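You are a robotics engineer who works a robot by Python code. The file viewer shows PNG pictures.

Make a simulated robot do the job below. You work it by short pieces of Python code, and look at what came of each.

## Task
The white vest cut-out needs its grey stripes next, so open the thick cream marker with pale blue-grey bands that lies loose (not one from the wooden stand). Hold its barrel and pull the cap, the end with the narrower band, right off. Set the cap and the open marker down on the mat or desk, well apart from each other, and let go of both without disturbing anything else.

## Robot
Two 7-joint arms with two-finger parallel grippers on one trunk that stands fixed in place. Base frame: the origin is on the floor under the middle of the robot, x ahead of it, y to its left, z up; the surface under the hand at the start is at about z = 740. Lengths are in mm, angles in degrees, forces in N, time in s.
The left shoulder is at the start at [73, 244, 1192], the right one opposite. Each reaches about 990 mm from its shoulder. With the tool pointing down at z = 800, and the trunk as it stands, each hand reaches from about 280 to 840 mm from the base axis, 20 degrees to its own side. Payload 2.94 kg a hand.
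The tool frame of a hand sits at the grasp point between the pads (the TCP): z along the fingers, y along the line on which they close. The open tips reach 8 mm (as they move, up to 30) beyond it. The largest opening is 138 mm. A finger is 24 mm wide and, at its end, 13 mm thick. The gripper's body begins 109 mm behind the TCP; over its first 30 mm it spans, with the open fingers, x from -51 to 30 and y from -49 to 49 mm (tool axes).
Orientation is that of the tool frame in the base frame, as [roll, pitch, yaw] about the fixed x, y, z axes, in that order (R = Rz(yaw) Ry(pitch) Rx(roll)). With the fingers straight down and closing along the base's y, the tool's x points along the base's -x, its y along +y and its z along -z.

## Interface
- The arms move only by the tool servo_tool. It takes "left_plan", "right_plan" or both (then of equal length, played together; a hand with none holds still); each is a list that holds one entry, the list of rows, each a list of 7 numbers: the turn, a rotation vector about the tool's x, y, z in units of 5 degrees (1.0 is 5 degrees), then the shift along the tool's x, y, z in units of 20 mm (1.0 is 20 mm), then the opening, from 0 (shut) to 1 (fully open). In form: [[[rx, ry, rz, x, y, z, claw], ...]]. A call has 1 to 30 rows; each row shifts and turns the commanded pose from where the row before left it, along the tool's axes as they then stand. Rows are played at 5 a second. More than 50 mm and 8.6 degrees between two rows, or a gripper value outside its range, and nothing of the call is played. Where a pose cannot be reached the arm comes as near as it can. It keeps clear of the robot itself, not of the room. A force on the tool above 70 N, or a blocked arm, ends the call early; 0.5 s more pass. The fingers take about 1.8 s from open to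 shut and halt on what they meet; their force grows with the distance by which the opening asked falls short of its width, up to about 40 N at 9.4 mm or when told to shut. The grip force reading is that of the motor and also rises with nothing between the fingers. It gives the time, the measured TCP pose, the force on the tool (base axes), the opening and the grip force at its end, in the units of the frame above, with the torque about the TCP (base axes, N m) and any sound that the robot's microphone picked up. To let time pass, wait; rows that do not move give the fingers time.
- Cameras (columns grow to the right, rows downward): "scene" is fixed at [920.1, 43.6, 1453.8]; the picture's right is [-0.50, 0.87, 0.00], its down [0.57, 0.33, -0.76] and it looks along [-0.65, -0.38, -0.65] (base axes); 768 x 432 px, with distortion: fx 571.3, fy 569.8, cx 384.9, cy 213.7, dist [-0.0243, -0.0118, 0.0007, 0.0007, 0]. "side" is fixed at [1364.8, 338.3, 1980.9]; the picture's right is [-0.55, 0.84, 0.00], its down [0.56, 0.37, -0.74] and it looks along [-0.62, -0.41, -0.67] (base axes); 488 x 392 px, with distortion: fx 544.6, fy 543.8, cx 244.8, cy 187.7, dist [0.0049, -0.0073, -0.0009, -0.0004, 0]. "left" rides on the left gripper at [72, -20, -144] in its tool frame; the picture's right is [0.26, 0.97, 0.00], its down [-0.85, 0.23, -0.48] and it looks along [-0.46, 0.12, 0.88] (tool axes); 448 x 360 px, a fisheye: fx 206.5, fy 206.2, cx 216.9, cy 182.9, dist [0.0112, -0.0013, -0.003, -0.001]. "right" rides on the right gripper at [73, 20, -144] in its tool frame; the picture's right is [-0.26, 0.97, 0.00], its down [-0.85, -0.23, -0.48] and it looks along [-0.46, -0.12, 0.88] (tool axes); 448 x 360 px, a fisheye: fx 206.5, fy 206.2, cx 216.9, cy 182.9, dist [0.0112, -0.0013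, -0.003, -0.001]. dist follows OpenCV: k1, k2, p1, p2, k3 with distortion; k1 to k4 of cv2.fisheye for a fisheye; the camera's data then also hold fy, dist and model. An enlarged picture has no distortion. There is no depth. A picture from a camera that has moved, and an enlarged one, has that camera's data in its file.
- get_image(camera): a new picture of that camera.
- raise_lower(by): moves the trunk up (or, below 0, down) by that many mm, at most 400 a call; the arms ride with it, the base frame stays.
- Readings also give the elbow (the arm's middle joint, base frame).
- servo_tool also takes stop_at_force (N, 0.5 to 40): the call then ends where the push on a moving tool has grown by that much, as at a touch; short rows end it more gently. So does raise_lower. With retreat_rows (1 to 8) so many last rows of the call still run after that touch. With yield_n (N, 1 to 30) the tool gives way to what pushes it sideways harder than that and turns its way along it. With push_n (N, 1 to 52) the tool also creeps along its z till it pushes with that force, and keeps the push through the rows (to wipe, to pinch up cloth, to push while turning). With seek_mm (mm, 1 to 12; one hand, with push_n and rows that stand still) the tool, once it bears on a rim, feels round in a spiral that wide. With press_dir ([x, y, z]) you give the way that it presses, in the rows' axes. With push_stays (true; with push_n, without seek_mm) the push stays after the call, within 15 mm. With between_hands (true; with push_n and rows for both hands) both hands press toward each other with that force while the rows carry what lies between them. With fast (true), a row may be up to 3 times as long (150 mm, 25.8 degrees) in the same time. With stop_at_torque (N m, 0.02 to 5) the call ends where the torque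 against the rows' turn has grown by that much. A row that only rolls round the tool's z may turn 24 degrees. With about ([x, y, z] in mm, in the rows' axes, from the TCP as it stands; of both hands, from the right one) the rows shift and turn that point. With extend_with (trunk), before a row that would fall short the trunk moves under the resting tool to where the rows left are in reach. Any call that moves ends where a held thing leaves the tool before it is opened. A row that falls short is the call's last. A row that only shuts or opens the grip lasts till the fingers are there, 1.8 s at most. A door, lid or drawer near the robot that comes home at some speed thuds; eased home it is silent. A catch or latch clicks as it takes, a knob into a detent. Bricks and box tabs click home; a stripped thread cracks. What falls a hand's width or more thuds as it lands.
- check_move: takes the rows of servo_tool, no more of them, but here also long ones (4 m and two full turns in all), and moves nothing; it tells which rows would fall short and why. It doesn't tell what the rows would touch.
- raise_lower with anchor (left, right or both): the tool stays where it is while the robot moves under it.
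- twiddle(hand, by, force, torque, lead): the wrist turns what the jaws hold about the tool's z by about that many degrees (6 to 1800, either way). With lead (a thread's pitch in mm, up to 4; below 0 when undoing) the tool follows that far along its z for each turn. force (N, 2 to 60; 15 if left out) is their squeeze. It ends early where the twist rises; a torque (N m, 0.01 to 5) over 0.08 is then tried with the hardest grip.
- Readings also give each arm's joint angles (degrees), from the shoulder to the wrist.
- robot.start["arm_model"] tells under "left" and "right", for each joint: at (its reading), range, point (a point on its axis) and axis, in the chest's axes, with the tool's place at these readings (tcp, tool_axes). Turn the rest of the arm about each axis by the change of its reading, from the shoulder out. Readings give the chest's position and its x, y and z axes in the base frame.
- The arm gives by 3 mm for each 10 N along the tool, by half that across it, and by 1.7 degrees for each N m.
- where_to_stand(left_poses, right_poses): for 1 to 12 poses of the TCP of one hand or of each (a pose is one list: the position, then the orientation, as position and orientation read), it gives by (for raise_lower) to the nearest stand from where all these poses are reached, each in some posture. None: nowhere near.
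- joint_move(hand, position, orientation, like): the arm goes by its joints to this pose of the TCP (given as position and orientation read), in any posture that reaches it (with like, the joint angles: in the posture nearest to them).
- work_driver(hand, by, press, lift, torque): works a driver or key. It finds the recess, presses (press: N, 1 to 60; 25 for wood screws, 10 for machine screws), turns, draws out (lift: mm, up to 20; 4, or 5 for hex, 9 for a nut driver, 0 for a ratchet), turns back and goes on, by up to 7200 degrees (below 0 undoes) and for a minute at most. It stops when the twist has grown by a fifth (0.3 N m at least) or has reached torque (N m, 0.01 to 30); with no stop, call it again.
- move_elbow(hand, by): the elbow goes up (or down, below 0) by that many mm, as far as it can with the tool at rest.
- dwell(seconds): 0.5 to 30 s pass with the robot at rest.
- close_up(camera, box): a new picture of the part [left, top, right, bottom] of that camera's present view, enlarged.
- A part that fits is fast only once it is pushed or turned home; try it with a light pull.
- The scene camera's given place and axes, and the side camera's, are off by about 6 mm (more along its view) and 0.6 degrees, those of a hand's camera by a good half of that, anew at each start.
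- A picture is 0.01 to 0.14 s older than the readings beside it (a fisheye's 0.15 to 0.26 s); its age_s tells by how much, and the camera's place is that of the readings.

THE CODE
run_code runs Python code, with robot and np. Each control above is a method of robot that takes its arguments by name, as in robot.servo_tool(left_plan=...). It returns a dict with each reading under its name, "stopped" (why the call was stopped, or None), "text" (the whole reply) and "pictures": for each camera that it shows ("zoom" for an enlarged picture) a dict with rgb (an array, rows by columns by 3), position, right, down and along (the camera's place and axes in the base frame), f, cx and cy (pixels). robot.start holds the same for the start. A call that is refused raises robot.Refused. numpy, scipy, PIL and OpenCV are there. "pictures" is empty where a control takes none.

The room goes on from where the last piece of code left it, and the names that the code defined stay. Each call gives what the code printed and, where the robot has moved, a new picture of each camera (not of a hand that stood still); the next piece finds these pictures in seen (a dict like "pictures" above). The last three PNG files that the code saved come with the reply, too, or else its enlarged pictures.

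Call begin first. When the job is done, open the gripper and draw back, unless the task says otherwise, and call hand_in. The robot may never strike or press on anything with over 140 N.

Request:
begin()

```text
The code runs in /workdir/runs/start0.
time_s: 0.0
left_position: [563.1, -4.3, 1001.4]
left_orientation: [-180.0, 0.0, -180.0]
left_force: [-0.4, 0.5, -0.2]
left_moment: [0.02, 0.01, 0.02]
left_grip_width: 137.8
left_grip_force: 0.1
left_joint angles: [77.4, 27.0, -46.4, 102.8, 80.8, -115.2, 84.4]
left_elbow: [434.5, 302.2, 1114.8]
right_position: [398.7, -471.2, 1012.7]
right_orientation: [-180.0, 0.0, -179.9]
right_force: [0.6, -0.8, -1.2]
right_moment: [0.0, -0.04, 0.0]
right_grip_width: 138.3
right_grip_force: 0.0
right_joint angles: [22.4, 122.1, -19.0, 130.6, 114.9, -70.5, 32.8]
right_elbow: [72.9, -570.0, 1371.9]
trunk travel left (down, up): [-350.0, 384.0]
chest position: [29.8, -1.6, 1178.8]
chest axes: [[0.9963, 0.0, -0.0854], [0.0, 1.0, 0.0003], [0.0854, -0.0003, 0.9963]]
at 0 s; pictures: scene, right, left, side
```

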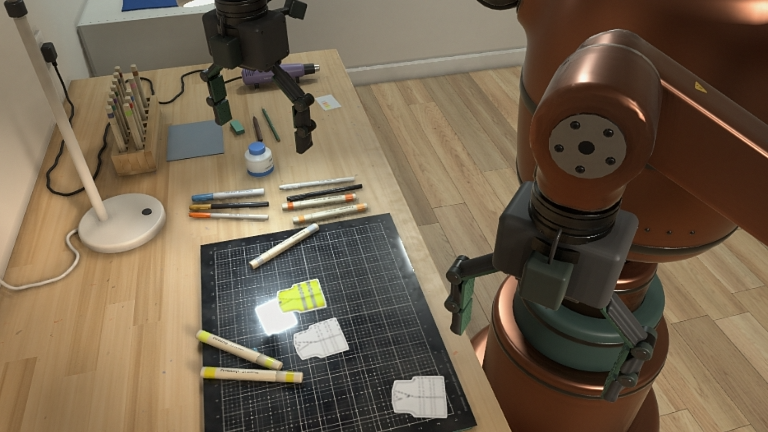

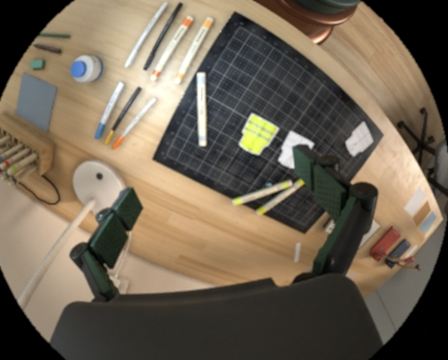

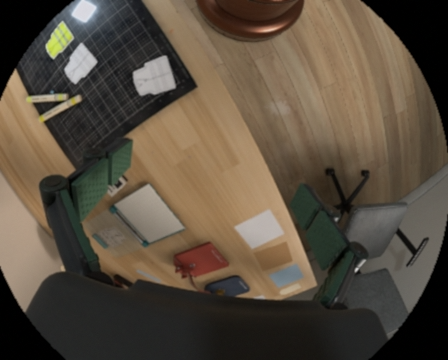

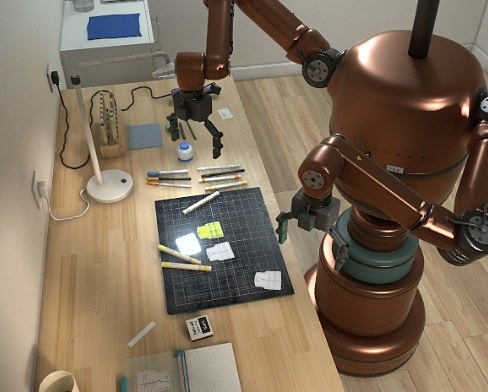

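```python
import numpy as np, cv2
from PIL import Image
print(robot.start.keys())
for k,v in robot.start['pictures'].items():
    print(k,{kk:vv for kk,vv in v.items() if kk!='rgb'})
print(robot.start['arm_model'])
r=robot.close_up(camera='scene',box=[230,205,350,285]); Image.fromarray(r['pictures']['zoom']['rgb']).save('a.png')
print({kk:vv for kk,vv in r['pictures']['zoom'].items() if kk!='rgb'})
r=robot.close_up(camera='scene',box=[170,150,410,300]); Image.fromarray(r['pictures']['zoom']['rgb']).save('b.png')
r=robot.close_up(camera='right',box=[150,50,260,160]); Image.fromarray(r['pictures']['zoom']['rgb']).save('c.png')
print({kk:vv for kk,vv in r['pictures']['zoom'].items() if kk!='rgb'})
```

```text
dict_keys(['stopped', 'text', 'time_s', 'left_position', 'left_orientation', 'left_force', 'left_moment', 'left_grip_width', 'left_grip_force', 'left_joint angles', 'left_elbow', 'right_position', 'right_orientation', 'right_force', 'right_moment', 'right_grip_width', 'right_grip_force', 'right_joint angles', 'right_elbow', 'trunk travel left (down, up)', 'chest position', 'chest axes', 'pictures', 'arm_model'])
scene {'position': array([ 920.1,   43.6, 1453.8]), 'right': array([-0.4998,  0.8661,  0.    ]), 'down': array([ 0.567 ,  0.3272, -0.7559]), 'along': array([-0.6547, -0.3778, -0.6547]), 'f': 571.3, 'cx': 384.9, 'cy': 213.7, 'fy': 569.8, 'dist': array([-0.0243, -0.0118,  0.0007,  0.0007,  0.    ]), 'model': 'radial', 'age_s': 0.102}
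right {'position': array([ 326.1, -449.5, 1156.2]), 'right': array([ 2.615e-01,  9.652e-01, -1.000e-04]), 'down': array([ 0.8489, -0.2299,  0.4759]), 'along': array([ 0.4593, -0.1245, -0.8795]), 'f': 206.5, 'cx': 216.9, 'cy': 182.9, 'fy': 206.2, 'dist': array([ 0.0112, -0.0013, -0.003 , -0.001 ]), 'model': 'fisheye', 'age_s': 0.246}
left {'position': array([ 491.6,  -21.8, 1146. ]), 'right': array([-2.614e-01,  9.653e-01,  3.000e-04]), 'down': array([0.8485, 0.2296, 0.4766]), 'along': array([ 0.46  ,  0.1247, -0.8791]), 'f': 206.5, 'cx': 216.9, 'cy': 182.9, 'fy': 206.2, 'dist': array([ 0.0112, -0.0013, -0.003 , -0.001 ]), 'model': 'fisheye', 'age_s': 0.244}
side {'position': array([1364.8,  338.3, 1980.9]), 'right': array([-0.5497,  0.8353,  0.    ]), 'down': array([ 0.5616,  0.3696, -0.7403]), 'along': array([-0.6184, -0.407 , -0.6723]), 'f': 544.6, 'cx': 244.8, 'cy': 187.7, 'fy': 543.8, 'dist': array([ 0.0049, -0.0073, -0.0009, -0.0004,  0.    ]), 'model': 'radial', 'age_s': 0.096}
{'left': {'at': [77.43, 27.02, -46.36, 102.75, 80.76, -115.17, 84.4], 'range': [[-66.0, 170.0], [-23.0, 147.0], [-147.0, 147.0], [2.0, 144.0], [-164.0, 164.0], [-115.0, 115.0], [-172.0, 172.0]], 'point': [[19.6, 175.3, 0.0], [41.0, 244.2, 16.3], [149.0, 269.6, -1.0], [409.6, 301.3, -28.4], [447.0, 202.6, 17.4], [524.0, -2.6, 124.3], [528.7, -2.6, 69.5]], 'axis': [[0.0001, -0.9554, -0.2952], [0.2173, -0.2882, 0.9326], [-0.9618, -0.2265, 0.1541], [-0.0421, -0.4336, -0.9001], [-0.0516, 0.9007, -0.4314], [-0.9916, -0.0976, -0.085], [-0.0854, 0.0002, 0.9963]], 'slides': [False, False, False, False, False, False, False], 'tcp': [546.0, -2.7, -131.7], 'tool_axes': [[-0.9963, 0.0, -0.0854], [0.0, 1.0, -0.0002], [0.0854, -0.0002, -0.9963]]}, 'right': {'at': [22.37, 122.08, -18.97, 130.63, 114.94, -70.54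, 32.77], 'range': [[-66.0, 170.0], [-23.0, 147.0], [-147.0, 147.0], [2.0, 144.0], [-164.0, 164.0], [-115.0, 115.0], [-172.0, 172.0]], 'point': [[19.6, -174.6, 0.1], [27.9, -248.0, 1.7], [16.9, -343.8, 59.3], [22.8, -569.2, 196.6], [131.4, -534.5, 181.6], [359.0, -469.6, 122.4], [363.7, -469.6, 67.6]], 'axis': [[-0.0001, -0.9552, 0.2958], [-0.9246, -0.1126, -0.3638], [-0.098, -0.8529, 0.5129], [-0.0474, 0.5188, 0.8536], [0.8182, 0.5104, -0.2647], [0.5396, -0.8406, 0.0468], [0.0853, -0.0007, -0.9964]], 'slides': [False, False, False, False, False, False, False], 'tcp': [380.9, -469.8, -133.6], 'tool_axes': [[-0.9964, -0.0004, -0.0853], [-0.0004, 1.0, -0.0007], [0.0853, -0.0007, -0.9964]]}}
{'position': array([ 920.1,   43.6, 1453.8]), 'right': array([-0.4998,  0.8661,  0.    ]), 'down': array([ 0.567 ,  0.3272, -0.7559]), 'along': array([-0.6547, -0.3778, -0.6547]), 'f': 3091.8, 'cx': 898.6, 'cy': 47.3, 'age_s': 0.102}
{'position': array([ 326.1, -449.5, 1156.2]), 'right': array([ 2.615e-01,  9.652e-01, -1.000e-04]), 'down': array([ 0.8489, -0.2299,  0.4759]), 'along': array([ 0.4593, -0.1245, -0.8795]), 'f': 670.4, 'cx': 272.7, 'cy': 522.6, 'age_s': 0.246}
at 0 s; pictures: a.png, b.png, c.png
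```

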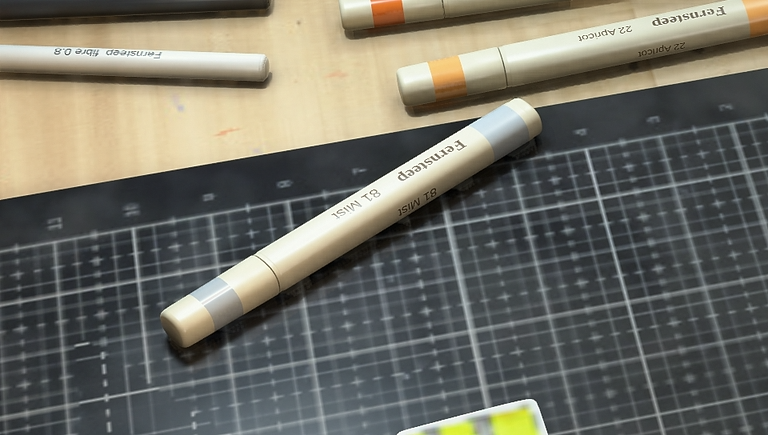

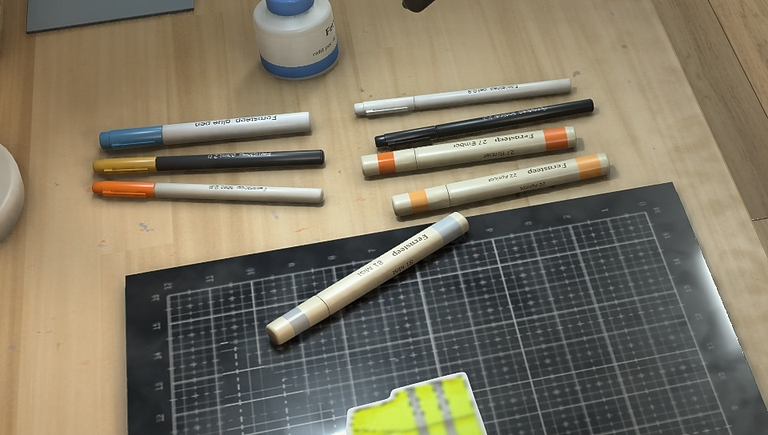

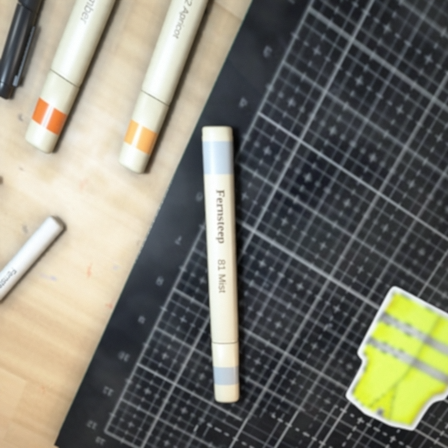

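```python
from scipy.spatial.transform import Rotation as Rot
def ray(p,u,v):
    if 'dist' in p:
        K=np.array([[p['f'],0,p['cx']],[0,p['fy'],p['cy']],[0,0,1.]])
        pt=np.array([[[u,v]]],float)
        if p['model']=='fisheye': x,y=cv2.fisheye.undistortPoints(pt,K,np.array(p['dist']).reshape(4,1))[0,0]
        else: x,y=cv2.undistortPoints(pt,K,np.array(p['dist']))[0,0]
    else:
        x=(u-p['cx'])/p['f']; y=(v-p['cy'])/p['f']
    d=x*np.array(p['right'])+y*np.array(p['down'])+np.array(p['along'])
    return np.array(p['position'],float),d/np.linalg.norm(d)
def onz(p,u,v,z):
    o,d=ray(p,u,v); return o+d*(z-o[2])/d[2]
def tri(*rs):
    A=np.zeros((3,3));b=np.zeros(3)
    for o,d in rs:
        M=np.eye(3)-np.outer(d,d);A+=M;b+=M@o
    x=np.linalg.solve(A,b)
    return x,[np.linalg.norm(np.cross(x-o,d)) for o,d in rs]
def proj(p,X):
    X=np.array(X,float)-p['position']
    c=np.array([X@p['right'],X@p['down'],X@p['along']])
    if 'dist' in p:
        K=np.array([[p['f'],0,p['cx']],[0,p['fy'],p['cy']],[0,0,1.]])
        if p['model']=='fisheye': return cv2.fisheye.projectPoints(c.reshape(1,1,3),np.zeros(3),np.zeros(3),K,np.array(p['dist']).reshape(4,1))[0].ravel()
        return cv2.projectPoints(c.reshape(1,3),np.zeros(3),np.zeros(3),K,np.array(p['dist']))[0].ravel()
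    return np.array([p['cx']+p['f']*c[0]/c[2],p['cy']+p['f']*c[1]/c[2]])
def zoom(cam,box,name):
    r=robot.close_up(camera=cam,box=list(map(int,box))); p=r['pictures']['zoom']; Image.fromarray(p['rgb']).save(name); return p
np.set_printoptions(precision=1,suppress=True)
a=zoom('scene',[230,205,350,285],'a.png'); c=zoom('right',[150,50,260,160],'c.png')
for n,(ua,va),(uc,vc) in [('butt',(529,114),(217,127)),('cap',(173,329),(227,402)),('seam',(268,271),(226,343))]:
    print(n,tri(ray(a,ua,va),ray(c,uc,vc)), onz(a,ua,va,751), onz(c,uc,vc,751))
S=robot.start['pictures']
for n,uv in dict(mat1=(201,245),mat2=(390,213),mat3=(477,426),lampbase=(121,222),bottle=(259,165),vest=(301,295),vestw=(320,338),vest3=(419,396),y1a=(198,335),y1b=(281,366),y2a=(202,373),y2b=(302,378),apr1=(294,221),apr2=(367,207),edge1=(338,50),edge2=(508,430)).items():
    print(n,onz(S['scene'],*uv,742))
print('lamp top',tri(ray(S['scene'],14,5),ray(S['side'],76,80)))
d=zoom('side',[40,30,280,220],'d.png')
```

```text
butt (array([ 299.2, -469.7,  734.5]), [np.float64(6.201288330245219), np.float64(6.201288330245387)]) [ 309.8 -453.1  751. ] [ 304.  -473.6  751. ]
cap (array([ 445.2, -506.5,  742.5]), [np.float64(7.98096300254349), np.float64(7.98096300254331)]) [ 448.3 -491.8  751. ] [ 447.3 -512.   751. ]
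seam (array([ 409.5, -496.6,  741.9]), [np.float64(7.698408603366102), np.float64(7.698408603366271)]) [ 413.1 -482.2  751. ] [ 412.1 -501.9  751. ]
mat1 [ 447.7 -610.2  742. ]
mat2 [ 201.7 -359.8  742. ]
mat3 [522.5 -44.1 742. ]
lampbase [ 477.4 -786.   742. ]
bottle [ 204.7 -676.8  742. ]
vest [ 453.2 -384.3  742. ]
vestw [ 508.6 -308.   742. ]
vest3 [ 521.1 -131.9  742. ]
y1a [ 598.  -473.1  742. ]
y1b [ 578.3 -328.5  742. ]
y2a [ 645.4 -420.   742. ]
y2b [ 579.3 -290.1  742. ]
apr1 [ 311.7 -504.5  742. ]
apr2 [ 208.4 -407.   742. ]
edge1 [-345.7 -841.8  742. ]
edge2 [507.3  -6.1 742. ]
lamp top (array([ 487.7, -821.4, 1154.7]), [np.float64(1.079663901773702), np.float64(1.0796639017736025)])
at 0 s; pictures: a.png, c.png, d.png
```

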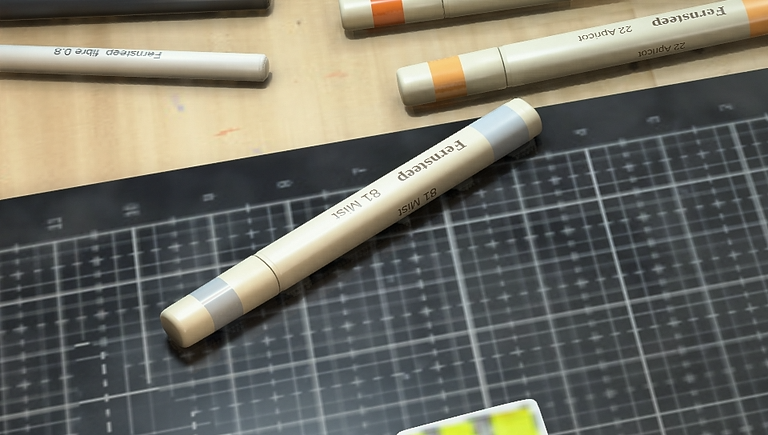

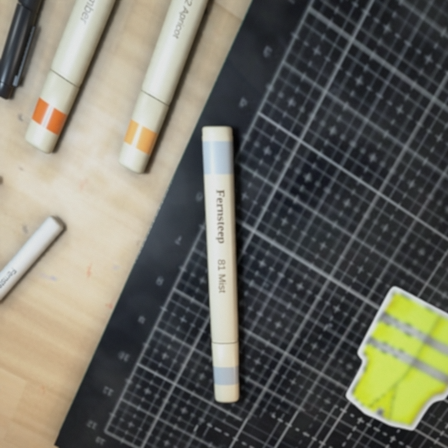

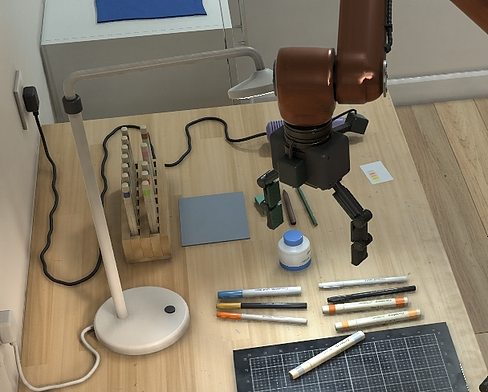

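```python
print('lamp head',onz(S['side'],163,72,1130))
state=dict(robot.start)
claw={'left':1.0,'right':1.0}
def upd(r):
    for k,v in r.items():
        if k not in('pictures',): state[k]=v
    return r
def pose(h):
    return np.array(state[h+'_position'],float),Rot.from_euler('xyz',state[h+'_orientation'],degrees=True).as_matrix()
def Rdown(head,tilt=0):
    # head: heading of the tool's -x (deg); tilt>0: fingers lean forward toward heading
    R=Rot.from_euler('z',head,degrees=True).as_matrix()@Rot.from_euler('y',-tilt,degrees=True).as_matrix()@np.diag([-1,1,-1.])
    return R
def rows(h,P,R=None,c=None,step=25,astep=6,n=None,start=None):
    p0,R0=start if start is not None else pose(h)
    P=np.array(P,float)
    if R is None: R=R0
    if c is None: c=claw[h]
    rv=Rot.from_matrix(R0.T@R).as_rotvec()
    if n is None: n=max(1,int(np.ceil(max(np.linalg.norm(P-p0)/step,np.degrees(np.linalg.norm(rv))/astep))))
    out=[];Rc=R0.copy()
    for i in range(n):
        s=Rc.T@((P-p0)/n)
        out.append([*(np.degrees(rv/n)/5),*(s/20),c])
        Rc=Rc@Rot.from_rotvec(rv/n).as_matrix()
    return [list(map(float,x)) for x in out]
def show(r,hs=('left','right')):
    print('t',r.get('time_s'),'stopped',r.get('stopped'))
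    for h in hs:
        print(h,*[(k,r.get(h+'_'+k)) for k in('position','orientation','force','moment','grip_width','grip_force','joint angles','elbow')])
    for l in r['text'].split('\n'):
        if not l.startswith(('left_','right_','time_s','chest','trunk')): print('  >',l)
def move(h,P,R=None,c=None,step=25,astep=6,n=None,hold=0,**kw):
    rw=rows(h,P,R,c,step,astep,n)
    if c is not None: claw[h]=c
    rw+= [[0,0,0,0,0,0,claw[h]]]*hold
    r=upd(robot.servo_tool(**{h+'_plan':[rw]},**kw)); show(r,(h,)); return r
def grip(h,c,n=1):
    claw[h]=c
    r=upd(robot.servo_tool(**{h+'_plan':[[[0,0,0,0,0,0,c]]*n]})); show(r,(h,)); return r
print(Rdown(0),pose('right')[1],Rdown(0,30))
print(robot.check_move(right_plan=[rows('right',[352,-486,860],Rdown(-15),0.33)])['text'])
r=move('right',[352,-486,860],Rdown(-15),0.33,hold=3)
p1=robot.get_image(camera='right')['pictures']['right']
print(proj(p1,[304,-473,751]),proj(p1,[447,-512,751]))
```

```text
lamp head [ 282.1 -671.1 1130. ]
[[-1.  0.  0.]
 [ 0.  1.  0.]
 [ 0.  0. -1.]] [[-1. -0.  0.]
 [-0.  1. -0.]
 [-0. -0. -1.]] [[-0.9  0.   0.5]
 [ 0.   1.   0. ]
 [-0.5  0.  -0.9]]
every row is in reach
t 2.1 stopped None
right ('position', [350.8, -484.1, 860.7]) ('orientation', [179.8, -0.3, 164.8]) ('force', [0.9, 0.5, -0.3]) ('moment', [-0.02, -0.03, -0.01]) ('grip_width', 45.6) ('grip_force', 0.2) ('joint angles', [9.7, 117.5, -33.8, 137.6, 89.8, -51.0, 56.2]) ('elbow', [84.6, -586.5, 1335.1])
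  > right joints allow a turn about the tool's z of: [110.0, -230.0]
[204.4 104.6] [232.5 203.6]
at 2 s; pictures: scene, right, side
```

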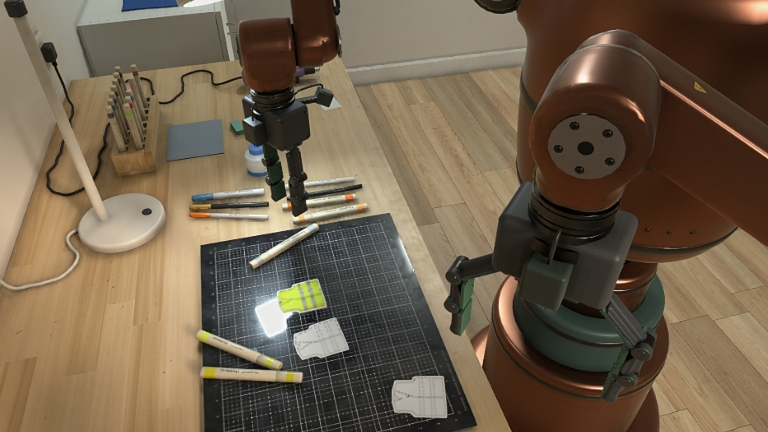

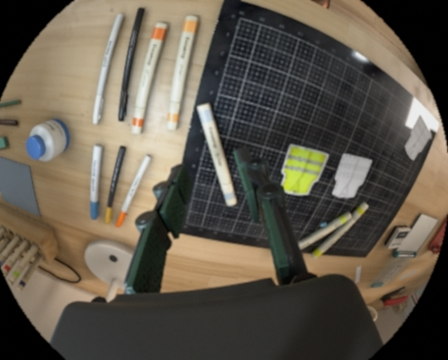

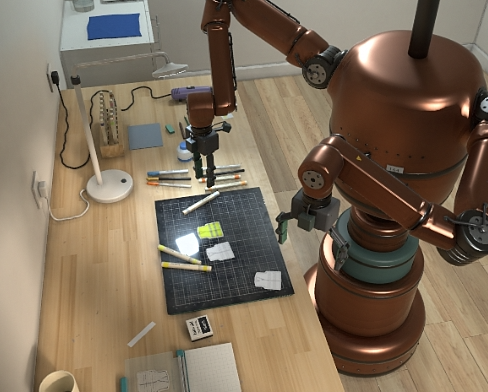

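```python
e=zoom('right',[150,90,290,230],'e.png')
print({kk:vv for kk,vv in e.items() if kk!='rgb'})
f=zoom('scene',[220,130,380,280],'f.png')
g=zoom('side',[140,30,260,230],'g.png')
```

```text
{'position': array([ 286.4, -445.8, 1006.2]), 'right': array([0.5, 0.9, 0. ]), 'down': array([ 0.8, -0.4,  0.5]), 'along': array([ 0.4, -0.2, -0.9]), 'f': 591.5, 'cx': 213.0, 'cy': 301.4, 'age_s': 0.227}
at 2 s; pictures: e.png, f.png, g.png
```

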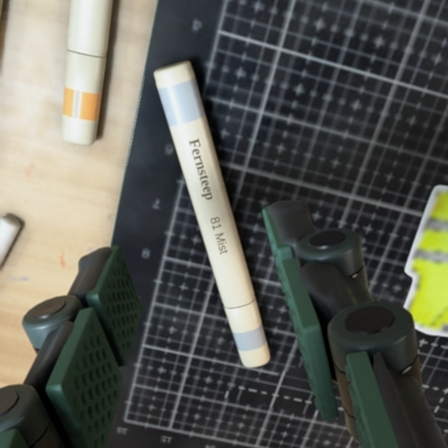

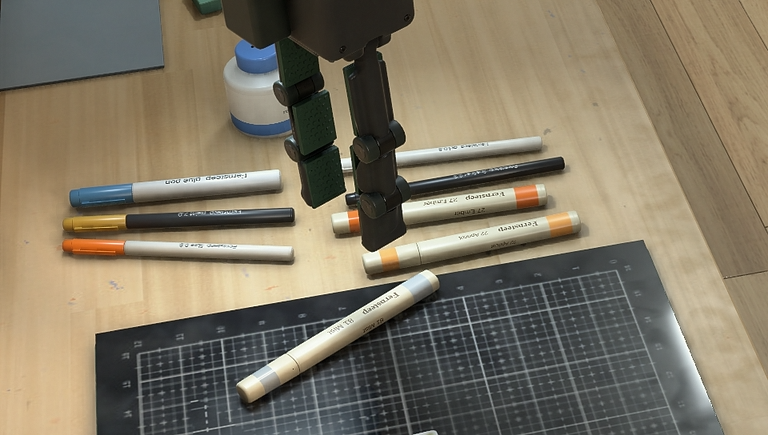

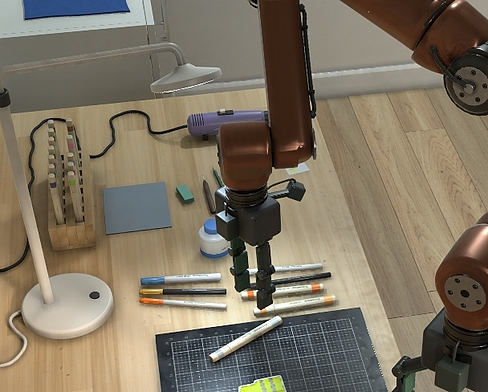

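```python
for n,(ue,ve),(uc,vc) in [('butt',(173,67),(217,127)),('cap',(256,366),(227,402)),('seam',(240,306),(226,343))]:
    print(n,tri(ray(e,ue,ve),ray(c,uc,vc)), onz(e,ue,ve,751), onz(e,ue,ve,755))
# widths
print(onz(e,161,95,751),onz(e,198,85,751),np.linalg.norm(onz(e,161,95,751)-onz(e,198,85,751)))
print('apricot end',onz(e,93,143,748),onz(e,100,100,748))
p,R=pose('right')
# fingertip pad corners: intersect with plane y_tool=+-22.8
for (u,v,yy) in [(263,209,22.8),(112,247,-22.8),(140,300,-22.8)]:
    o,d=ray(e,u,v); o=R.T@(o-p); d=R.T@d
    print('tip on y-plane',o+d*(yy-o[1])/d[1],' on x=12',o+d*(12-o[0])/d[0])
print(R.T@(tri(ray(e,263,209),ray(f,367,247))[0]-p))
```

```text
butt (array([ 304. , -473.7,  753.2]), [np.float64(0.24201899533059498), np.float64(0.2420189953303337)]) [ 304.1 -474.2  751. ] [ 303.8 -473.7  755. ]
cap (array([ 445. , -511.8,  757.9]), [np.float64(0.8221272745398134), np.float64(0.8221272745396807)]) [ 449.2 -514.4  751. ] [ 446.6 -513.3  755. ]
seam (array([ 410.1, -501.6,  759.1]), [np.float64(0.843673382894755), np.float64(0.8436733828947307)]) [ 413.9 -504.3  751. ] [ 411.9 -503.4  755. ]
[ 310.7 -484.2  751. ] [ 315.1 -469.   751. ] 15.793437878660345
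apricot end [ 312.9 -520.8  748. ] [ 299.8 -507.8  748. ]
tip on y-plane [ 183.1   22.8 -443.9]  on x=12 [12.  19.4 20.3]
tip on y-plane [ 18.1 -22.8   4.1]  on x=12 [ 12.  -27.6  20.6]
tip on y-plane [ -3.4 -22.8  11.9]  on x=12 [ 12.  -14.1 -19.7]
[ 0.4 19.8 53.7]
at 2 s; pictures: none, as the robot has not moved
```

```python
r=move('right',[348,-484.5,792],Rdown(-15.4),0.30,step=15,hold=3)
e2=zoom('right',[140,110,320,290],'e.png')
f=zoom('scene',[230,180,350,280],'f.png')
```

```text
t 3.8 stopped None
right ('position', [349.9, -484.8, 794.9]) ('orientation', [-179.8, 0.2, 164.8]) ('force', [0.5, 0.3, 0.4]) ('moment', [-0.01, -0.02, -0.02]) ('grip_width', 41.3) ('grip_force', 0.4) ('joint angles', [5.7, 105.8, -36.1, 134.6, 75.4, -54.0, 61.1]) ('elbow', [86.4, -615.9, 1263.1])
  > right joints allow a turn about the tool's z of: [110.0, -230.0]
at 4 s; pictures: scene, right, side, e.png, f.png
```

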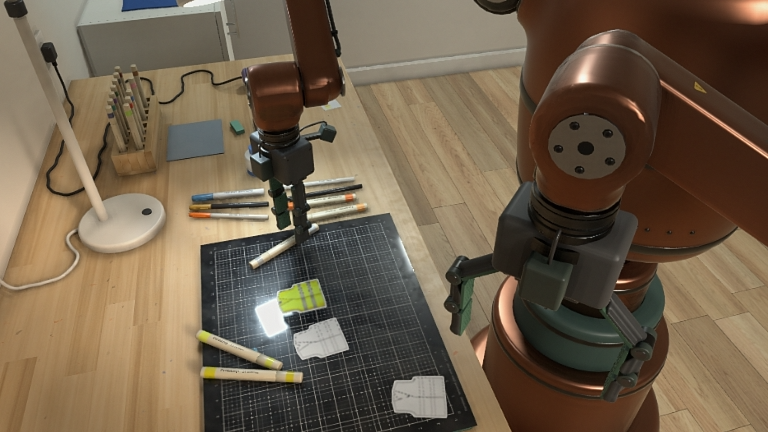

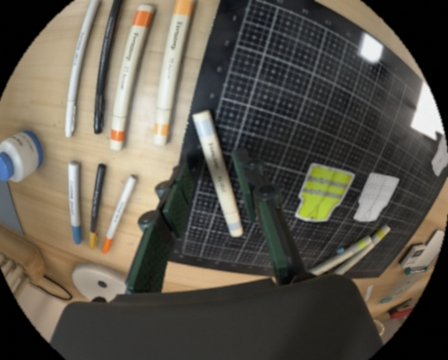

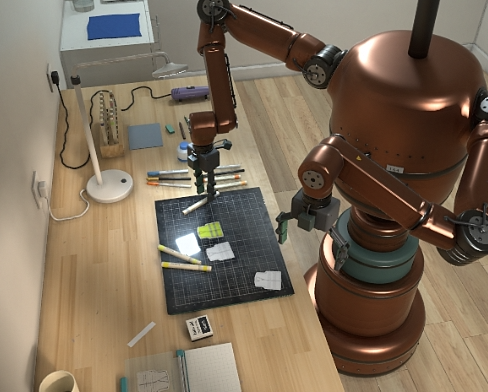

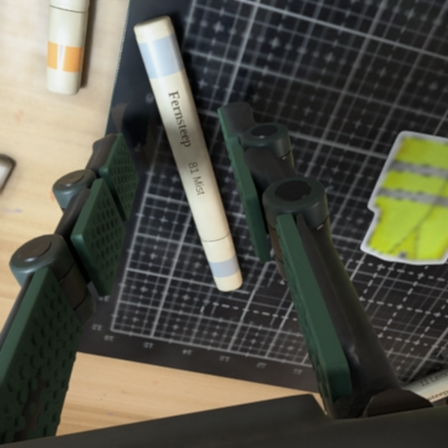

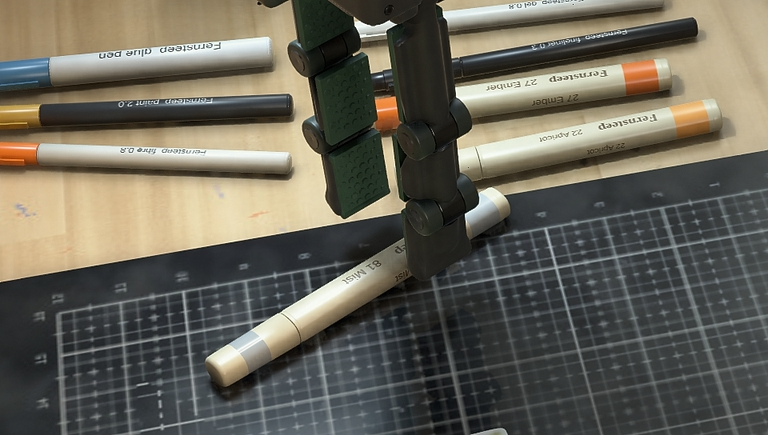

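```python
p,R=pose('right')
for n,(u,v) in [('butt',(152,21)),('cap',(230,289)),('seam',(216,240))]:
    X=onz(e2,u,v,753); print(n,X,R.T@(X-p))
r=move('right',[349.5,-484.8,772],Rdown(-15.4),step=5,stop_at_force=4)
if not r['stopped']:
    p,R=pose('right')
    r=move('right',p+[0,0,-20],None,step=2,stop_at_force=3)
e3=zoom('right',[140,110,320,290],'e.png')
f=zoom('scene',[230,190,350,290],'f.png')
```

```text
butt [ 302.1 -472.5  753. ] [49.5 -0.5 41.7]
cap [ 446.4 -512.2  753. ] [-100.1   -1.    42.3]
seam [ 412.2 -502.6  753. ] [-64.6  -0.7  42.1]
t 5.4 stopped stopped in row 5 (right hand): the force on the tool changed by as much as was asked; the commanded pose now lies on the row's line, as far along as the tool got
right ('position', [349.3, -486.8, 776.4]) ('orientation', [-179.9, 0.1, 164.8]) ('force', [0.2, -0.1, 0.6]) ('moment', [0.01, -0.02, -0.01]) ('grip_width', 41.3) ('grip_force', 0.0) ('joint angles', [5.2, 102.6, -37.1, 133.0, 72.6, -54.8, 61.1]) ('elbow', [88.1, -616.8, 1238.8])
  > right joints allow a turn about the tool's z of: [110.0, -230.0]
  > stopped in row 5 (right hand): the force on the tool changed by as much as was asked; the commanded pose now lies on the row's line, as far along as the tool got
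at 5 s; pictures: scene, right, side, e.png, f.png
```

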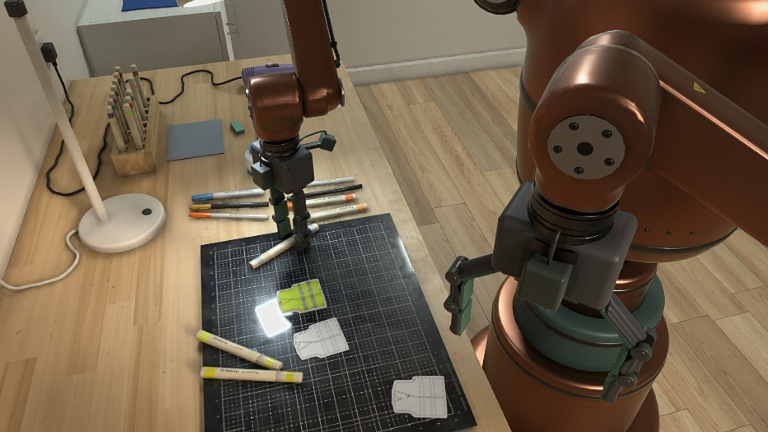

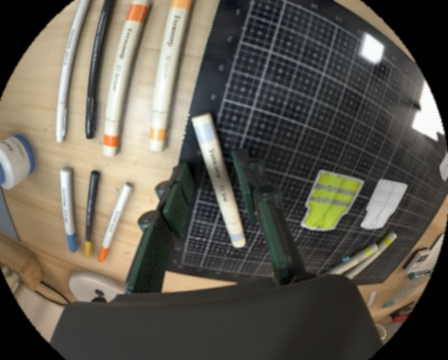

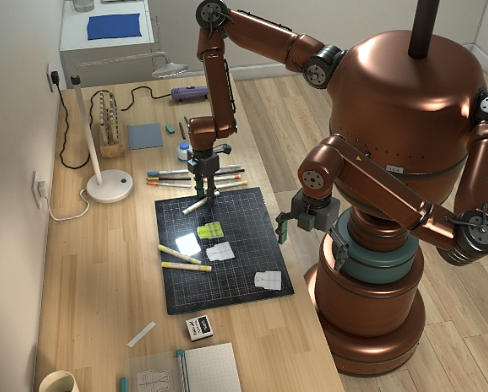

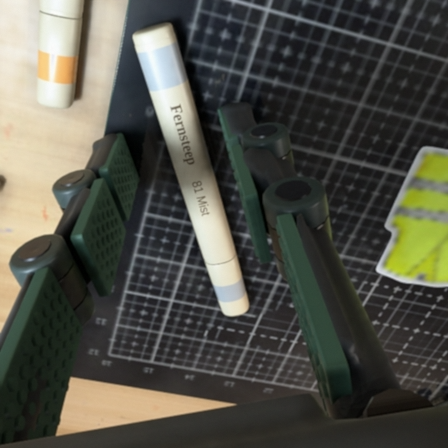

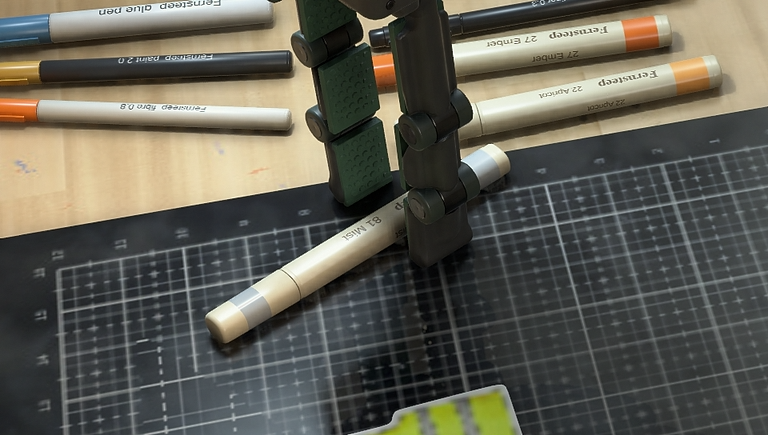

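```python
for n,a1,a2,a3,a4 in [('butt',(217,127),(173,67),(152,21),(153,28)),('cap',(227,402),(256,366),(230,289),(236,314)),('seam',(226,343),(240,306),(216,240),(222,262))]:
    print(n,tri(ray(c,*a1),ray(e,*a2),ray(e2,*a3),ray(e3,*a4)))
p,R=pose('right')
r=move('right',p+[0,0,-8],None,step=1,stop_at_force=5)
r=upd(robot.dwell(seconds=0.6)); show(r,('right',))
```

```text
butt (array([ 303.8, -474.2,  744. ]), [np.float64(0.2599932779037752), np.float64(1.055442037480707), np.float64(0.92571892324938), np.float64(0.3113676909529126)])
cap (array([ 446.2, -512.2,  754.7]), [np.float64(0.7510694034732117), np.float64(1.1980057862210696), np.float64(1.0751750158521547), np.float64(0.5091576024513831)])
seam (array([ 411. , -502. ,  755.9]), [np.float64(0.7666804816011095), np.float64(1.1551364462770373), np.float64(0.7323033845633828), np.float64(0.3719115065050459)])
t 6.7 stopped stopped in row 4 (right hand): the force on the tool changed by as much as was asked; the commanded pose now lies on the row's line, as far along as the tool got
right ('position', [349.3, -486.9, 776.3]) ('orientation', [-179.9, 0.1, 164.8]) ('force', [-0.5, 0.3, 0.5]) ('moment', [0.06, 0.02, 0.02]) ('grip_width', 41.7) ('grip_force', 0.0) ('joint angles', [5.2, 102.7, -37.0, 133.0, 72.7, -54.7, 61.1]) ('elbow', [88.1, -616.8, 1238.8])
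  > right joints allow a turn about the tool's z of: [110.0, -230.0]
  > stopped in row 4 (right hand): the force on the tool changed by as much as was asked; the commanded pose now lies on the row's line, as far along as the tool got
t 7.3 stopped None
right ('position', [349.4, -486.9, 776.3]) ('orientation', [-179.9, 0.1, 164.8]) ('force', [-0.4, 0.8, 2.1]) ('moment', [0.02, 0.01, 0.01]) ('grip_width', 41.7) ('grip_force', 0.1) ('joint angles', [5.2, 102.7, -37.1, 133.0, 72.6, -54.7, 61.1]) ('elbow', [88.1, -616.8, 1238.8])
at 7 s; pictures: scene, side
```

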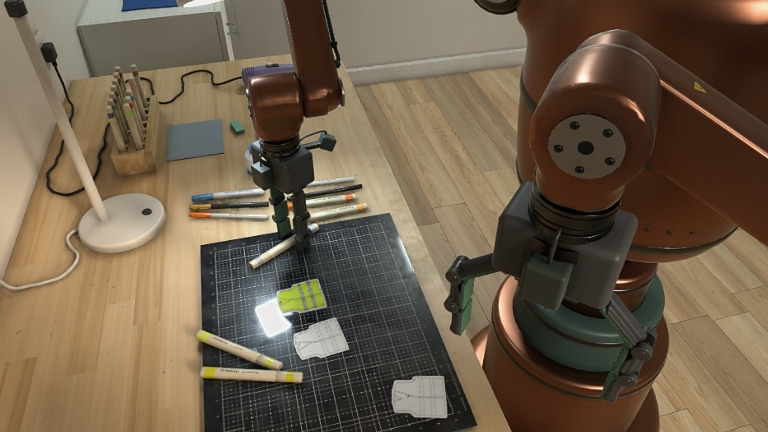

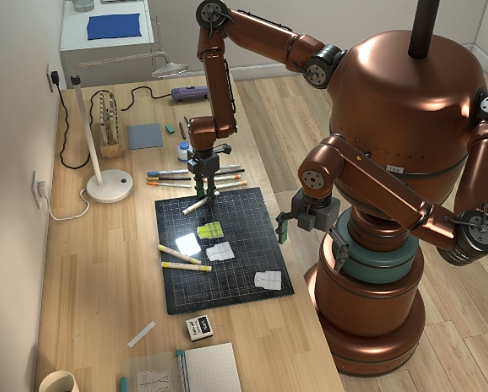

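```python
p,R=pose('right')
r=move('right',p+[0.3,1.0,3.2],None,n=2,hold=1)
r=grip('right',0.17,2)
r=grip('right',0.09,2)
e4=zoom('right',[140,110,320,290],'e.png')
f=zoom('scene',[230,190,350,290],'f.png')
```

```text
t 8.2 stopped None
right ('position', [348.7, -484.5, 779.0]) ('orientation', [-179.8, 0.2, 164.8]) ('force', [-0.3, 0.1, 0.6]) ('moment', [-0.02, 0.03, 0.04]) ('grip_width', 41.2) ('grip_force', 0.0) ('joint angles', [5.2, 103.0, -36.9, 133.6, 72.5, -54.7, 61.7]) ('elbow', [88.5, -620.1, 1244.4])
  > right joints allow a turn about the tool's z of: [110.0, -230.0]
t 8.9 stopped None
right ('position', [349.5, -484.4, 778.6]) ('orientation', [-179.9, 0.2, 164.2]) ('force', [1.3, -0.7, 0.3]) ('moment', [-0.02, 0.02, 0.01]) ('grip_width', 23.6) ('grip_force', 0.4) ('joint angles', [5.2, 103.2, -36.9, 133.6, 72.7, -54.7, 62.1]) ('elbow', [88.4, -619.2, 1242.8])
  > right joints allow a turn about the tool's z of: [110.0, -230.0]
t 9.9 stopped None
right ('position', [349.8, -484.8, 778.3]) ('orientation', [-179.9, 0.1, 164.2]) ('force', [0.1, -0.5, 0.3]) ('moment', [0.01, 0.03, 0.0]) ('grip_width', 15.6) ('grip_force', 9.9) ('joint angles', [5.2, 103.1, -36.9, 133.5, 72.8, -54.7, 61.9]) ('elbow', [85.3, -620.2, 1241.4])
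  > right joints allow a turn about the tool's z of: [110.0, -230.0]
at 10 s; pictures: scene, right, side, e.png, f.png
```

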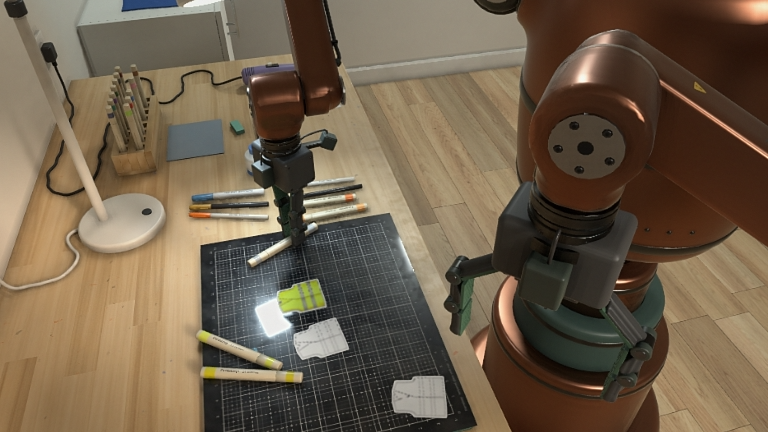

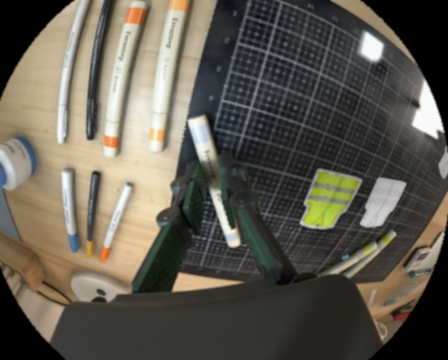

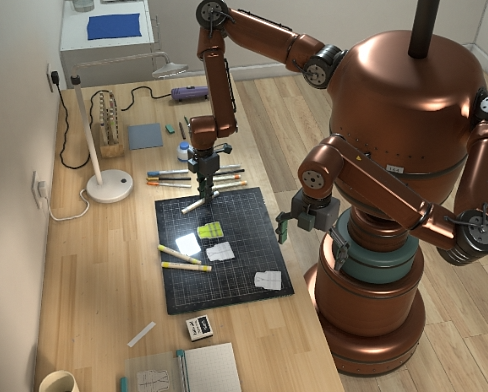

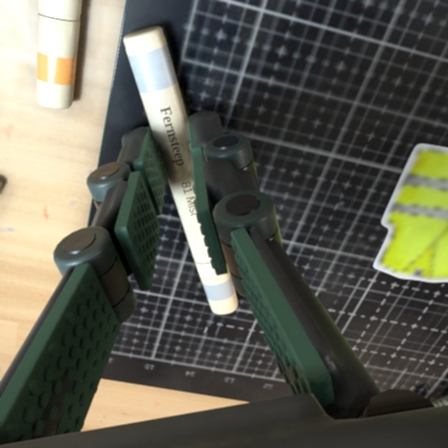

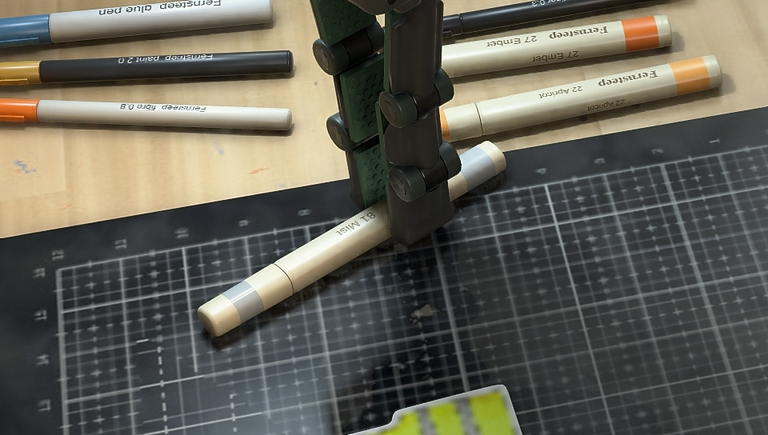

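```python
r=grip('right',0.0,2)
pg,Rg=pose('right')
r=move('right',pg+[0,0,30],None,step=8)
r=move('right',[365,-450,890],None,step=20,hold=1)
for head in (70,90):
    d=np.array([np.cos(np.radians(head)),np.sin(np.radians(head)),0])
    PR=np.array([450,-210,890.])
    print(head,robot.check_move(right_plan=[rows('right',PR,Rdown(head))])['text'])
    for t in (20,30):
        print(' L',t,robot.check_move(left_plan=[rows('left',PR+d*150,Rdown(head-180,t))])['text'])
e5=zoom('right',[140,110,320,290],'e.png')
```

```text
t 10.7 stopped None
right ('position', [349.6, -484.2, 778.2]) ('orientation', [-179.9, 0.1, 164.2]) ('force', [0.5, 0.9, 1.3]) ('moment', [0.0, 0.0, 0.03]) ('grip_width', 15.6) ('grip_force', 33.7) ('joint angles', [5.2, 103.0, -36.9, 133.6, 72.7, -54.8, 62.1]) ('elbow', [85.3, -620.2, 1241.4])
  > right joints allow a turn about the tool's z of: [110.0, -230.0]
t 12.1 stopped None
right ('position', [348.8, -483.8, 810.0]) ('orientation', [-179.9, 0.1, 164.2]) ('force', [-0.2, -0.4, -0.2]) ('moment', [0.03, 0.0, 0.0]) ('grip_width', 15.6) ('grip_force', 34.0) ('joint angles', [6.1, 108.7, -35.2, 135.6, 78.5, -53.1, 60.9]) ('elbow', [86.3, -613.2, 1279.4])
  > right joints allow a turn about the tool's z of: [110.0, -230.0]
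t 13.5 stopped None
right ('position', [366.9, -451.1, 887.5]) ('orientation', [-179.8, 0.1, 164.2]) ('force', [-0.7, -0.7, -1.2]) ('moment', [0.02, 0.0, -0.01]) ('grip_width', 15.6) ('grip_force', 34.3) ('joint angles', [13.3, 114.0, -28.3, 139.8, 91.5, -59.6, 61.4]) ('elbow', [86.3, -595.7, 1319.7])
  > right joints allow a turn about the tool's z of: [110.0, -230.0]
70 every row is in reach
 L 20 every row is in reach
 L 30 every row is in reach
90 every row is in reach
 L 20 every row is in reach
 L 30 every row is in reach
at 13 s; pictures: scene, right, side, e.png
```

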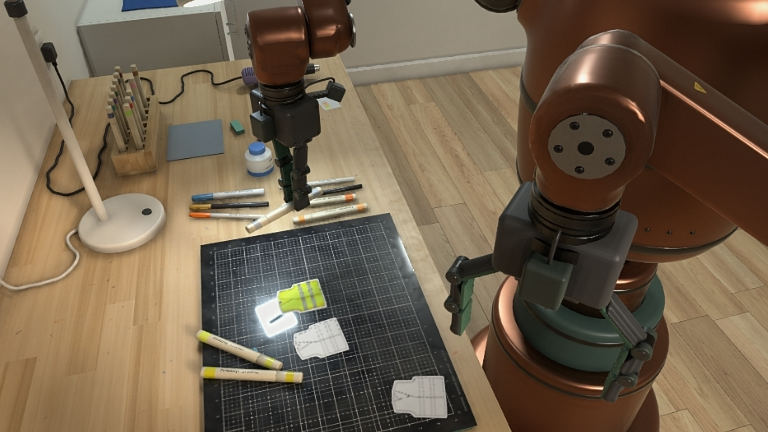

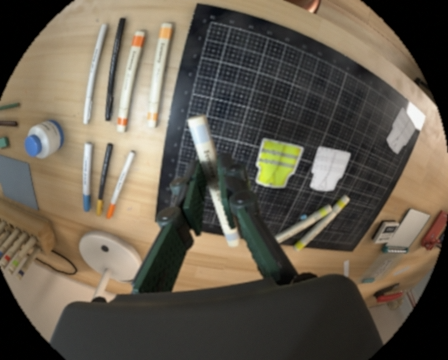

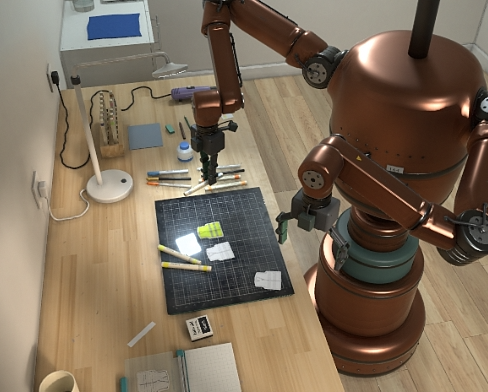

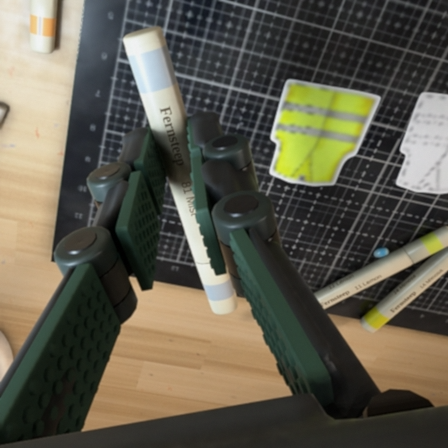

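```python
r=move('right',[450,-250,880],Rdown(85),step=20,astep=6,hold=1)
pR,RR=pose('right')
capc=pR+RR@np.array([-84,-2,22.])
print('cap centre',capc)
RL=Rdown(85-180,22)
pre=capc-RL@np.array([0,0,25.+70])+np.array([0,30,0])
print(pre)
print(robot.check_move(left_plan=[rows('left',pre,RL)])['text'])
```

```text
t 17.6 stopped None
right ('position', [448.4, -249.1, 883.0]) ('orientation', [-179.7, 0.3, -94.6]) ('force', [0.5, -0.1, -0.1]) ('moment', [0.01, 0.04, 0.0]) ('grip_width', 15.6) ('grip_force', 34.3) ('joint angles', [46.8, 67.2, -43.0, 137.6, 79.0, -98.1, -10.7]) ('elbow', [265.0, -554.4, 1093.3])
  > right joints allow a turn about the tool's z of: [180.0, -160.0]
  > the right forearm leant on something, up to 15 N
cap centre [ 457.3 -165.4  861.5]
[ 460.4 -100.   949.5]
every row is in reach
at 18 s; pictures: scene, right, side
```

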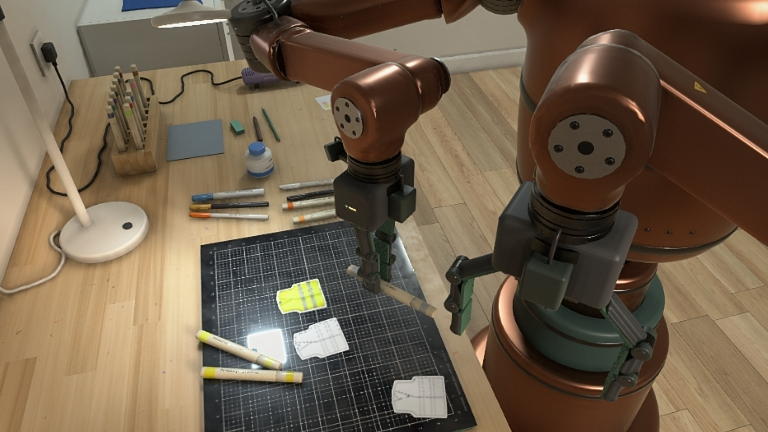

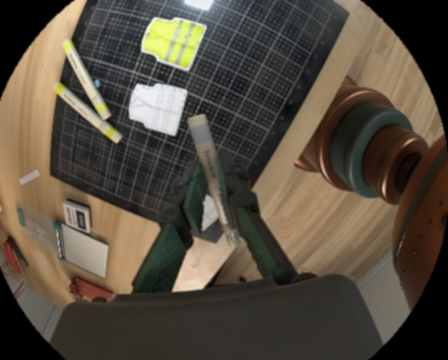

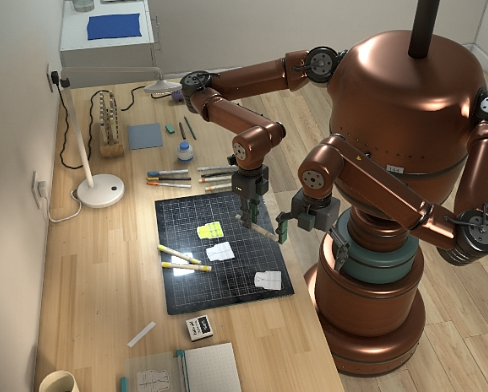

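```python
z1=zoom('scene',[0,0,330,290],'a.png')
z2=zoom('side',[40,30,260,220],'b.png')
z3=zoom('scene',[30,170,190,290],'c.png')
print(state['text'])
Sn={k:robot.get_image(camera=k)['pictures'][k] for k in('scene','side')}
```

```text
time_s: 17.6
left_position: [563.4, -4.6, 1001.2]
left_orientation: [-180.0, 0.0, -180.0]
left_force: [0.5, -1.1, 0.5]
left_moment: [-0.03, -0.04, 0.03]
left_grip_width: 137.8
left_grip_force: 0.0
left_joint angles: [77.5, 27.0, -46.4, 102.6, 80.7, -115.2, 84.4]
left_elbow: [434.5, 302.2, 1114.8]
right_position: [448.4, -249.1, 883.0]
right_orientation: [-179.7, 0.3, -94.6]
right_force: [0.5, -0.1, -0.1]
right_moment: [0.01, 0.04, 0.0]
right_grip_width: 15.6
right_grip_force: 34.3
right_joint angles: [46.8, 67.2, -43.0, 137.6, 79.0, -98.1, -10.7]
right_elbow: [265.0, -554.4, 1093.3]
right joints allow a turn about the tool's z of: [180.0, -160.0]
the right forearm leant on something, up to 15 N
trunk travel left (down, up): [-350.0, 384.0]
chest position: [29.8, -1.5, 1178.8]
chest axes: [[0.9963, 0.0002, -0.0854], [-0.0001, 1.0, 0.0003], [0.0854, -0.0003, 0.9963]]
at 18 s; pictures: a.png, b.png, c.png
```

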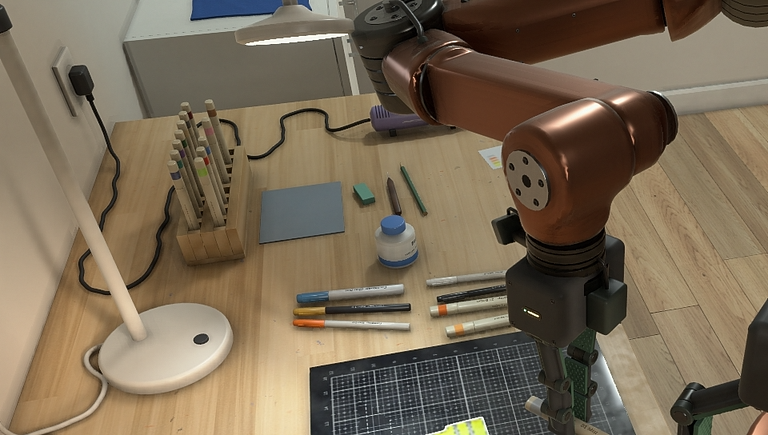

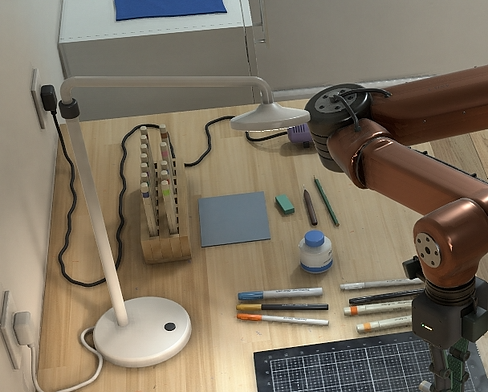

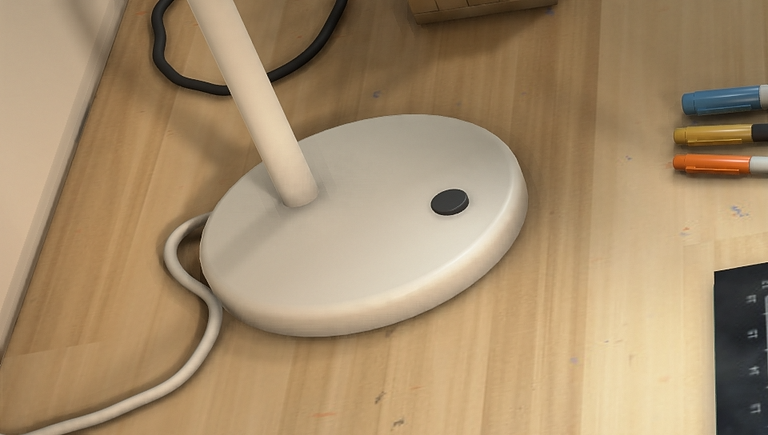

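```python
def crop(p,box,s):
    l,t,r_,b=box; return cv2.resize(p['rgb'][t:b,l:r_],None,fx=s,fy=s,interpolation=cv2.INTER_CUBIC)
A=np.hstack([crop(S['scene'],(50,170,190,280),4),crop(Sn['scene'],(50,170,190,280),4)]); Image.fromarray(A).save('a.png')
B=np.hstack([crop(S['side'],(50,40,200,220),4),crop(Sn['side'],(50,40,200,220),4)]); Image.fromarray(B).save('b.png')
z4=zoom('side',[130,50,230,130],'c.png')
print('button now',tri(ray(z3,449,200),ray(z2,170,326)))
print('foot now',tri(ray(z3,301,198),ray(z2,124,323)))
print('collar now',onz(z2,69,108,1150), tri(ray(z1,0,18),ray(z2,69,108)))
print('head now',tri(ray(z1,293,33),ray(z2,269,121)))
print('button old',tri(ray(S['scene'],146.5,211.5),ray(d,170,309)))
print('foot old',tri(ray(S['scene'],103.5,218),ray(d,124,316)))
print('collar old',tri(ray(S['scene'],14,6),ray(d,72,104)))
print('head old',onz(g,186,78,1130),onz(d,255,86,1130))
```

```text
button now (array([ 467.4, -784.1,  732.2]), [np.float64(3.860944179204019), np.float64(3.8609441792041395)])
foot now (array([ 508.7, -846.4,  738.4]), [np.float64(4.343716720305997), np.float64(4.343716720306012)])
collar now [ 508.  -845.3 1150. ] (array([ 497.4, -859.9, 1139.8]), [np.float64(0.06284664674647421), np.float64(0.06284664674653788)])
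head now (array([ 345.6, -623.4, 1119.9]), [np.float64(0.7406643616995332), np.float64(0.7406643616996195)])
Traceback (most recent call last):
  File "code13", line 10, in <module>
    print('button old',tri(ray(S['scene'],146.5,211.5),ray(d,170,309)))
                                                       ~~~^^^^^^^^^^^
  File "code2", line 9, in ray
    x=(u-p['cx'])/p['f']; y=(v-p['cy'])/p['f']
         ~^^^^^^
IndexError: only integers, slices (`:`), ellipsis (`...`), numpy.newaxis (`None`) and integer or boolean arrays are valid indices
at 18 s; pictures: a.png, b.png, c.png
```

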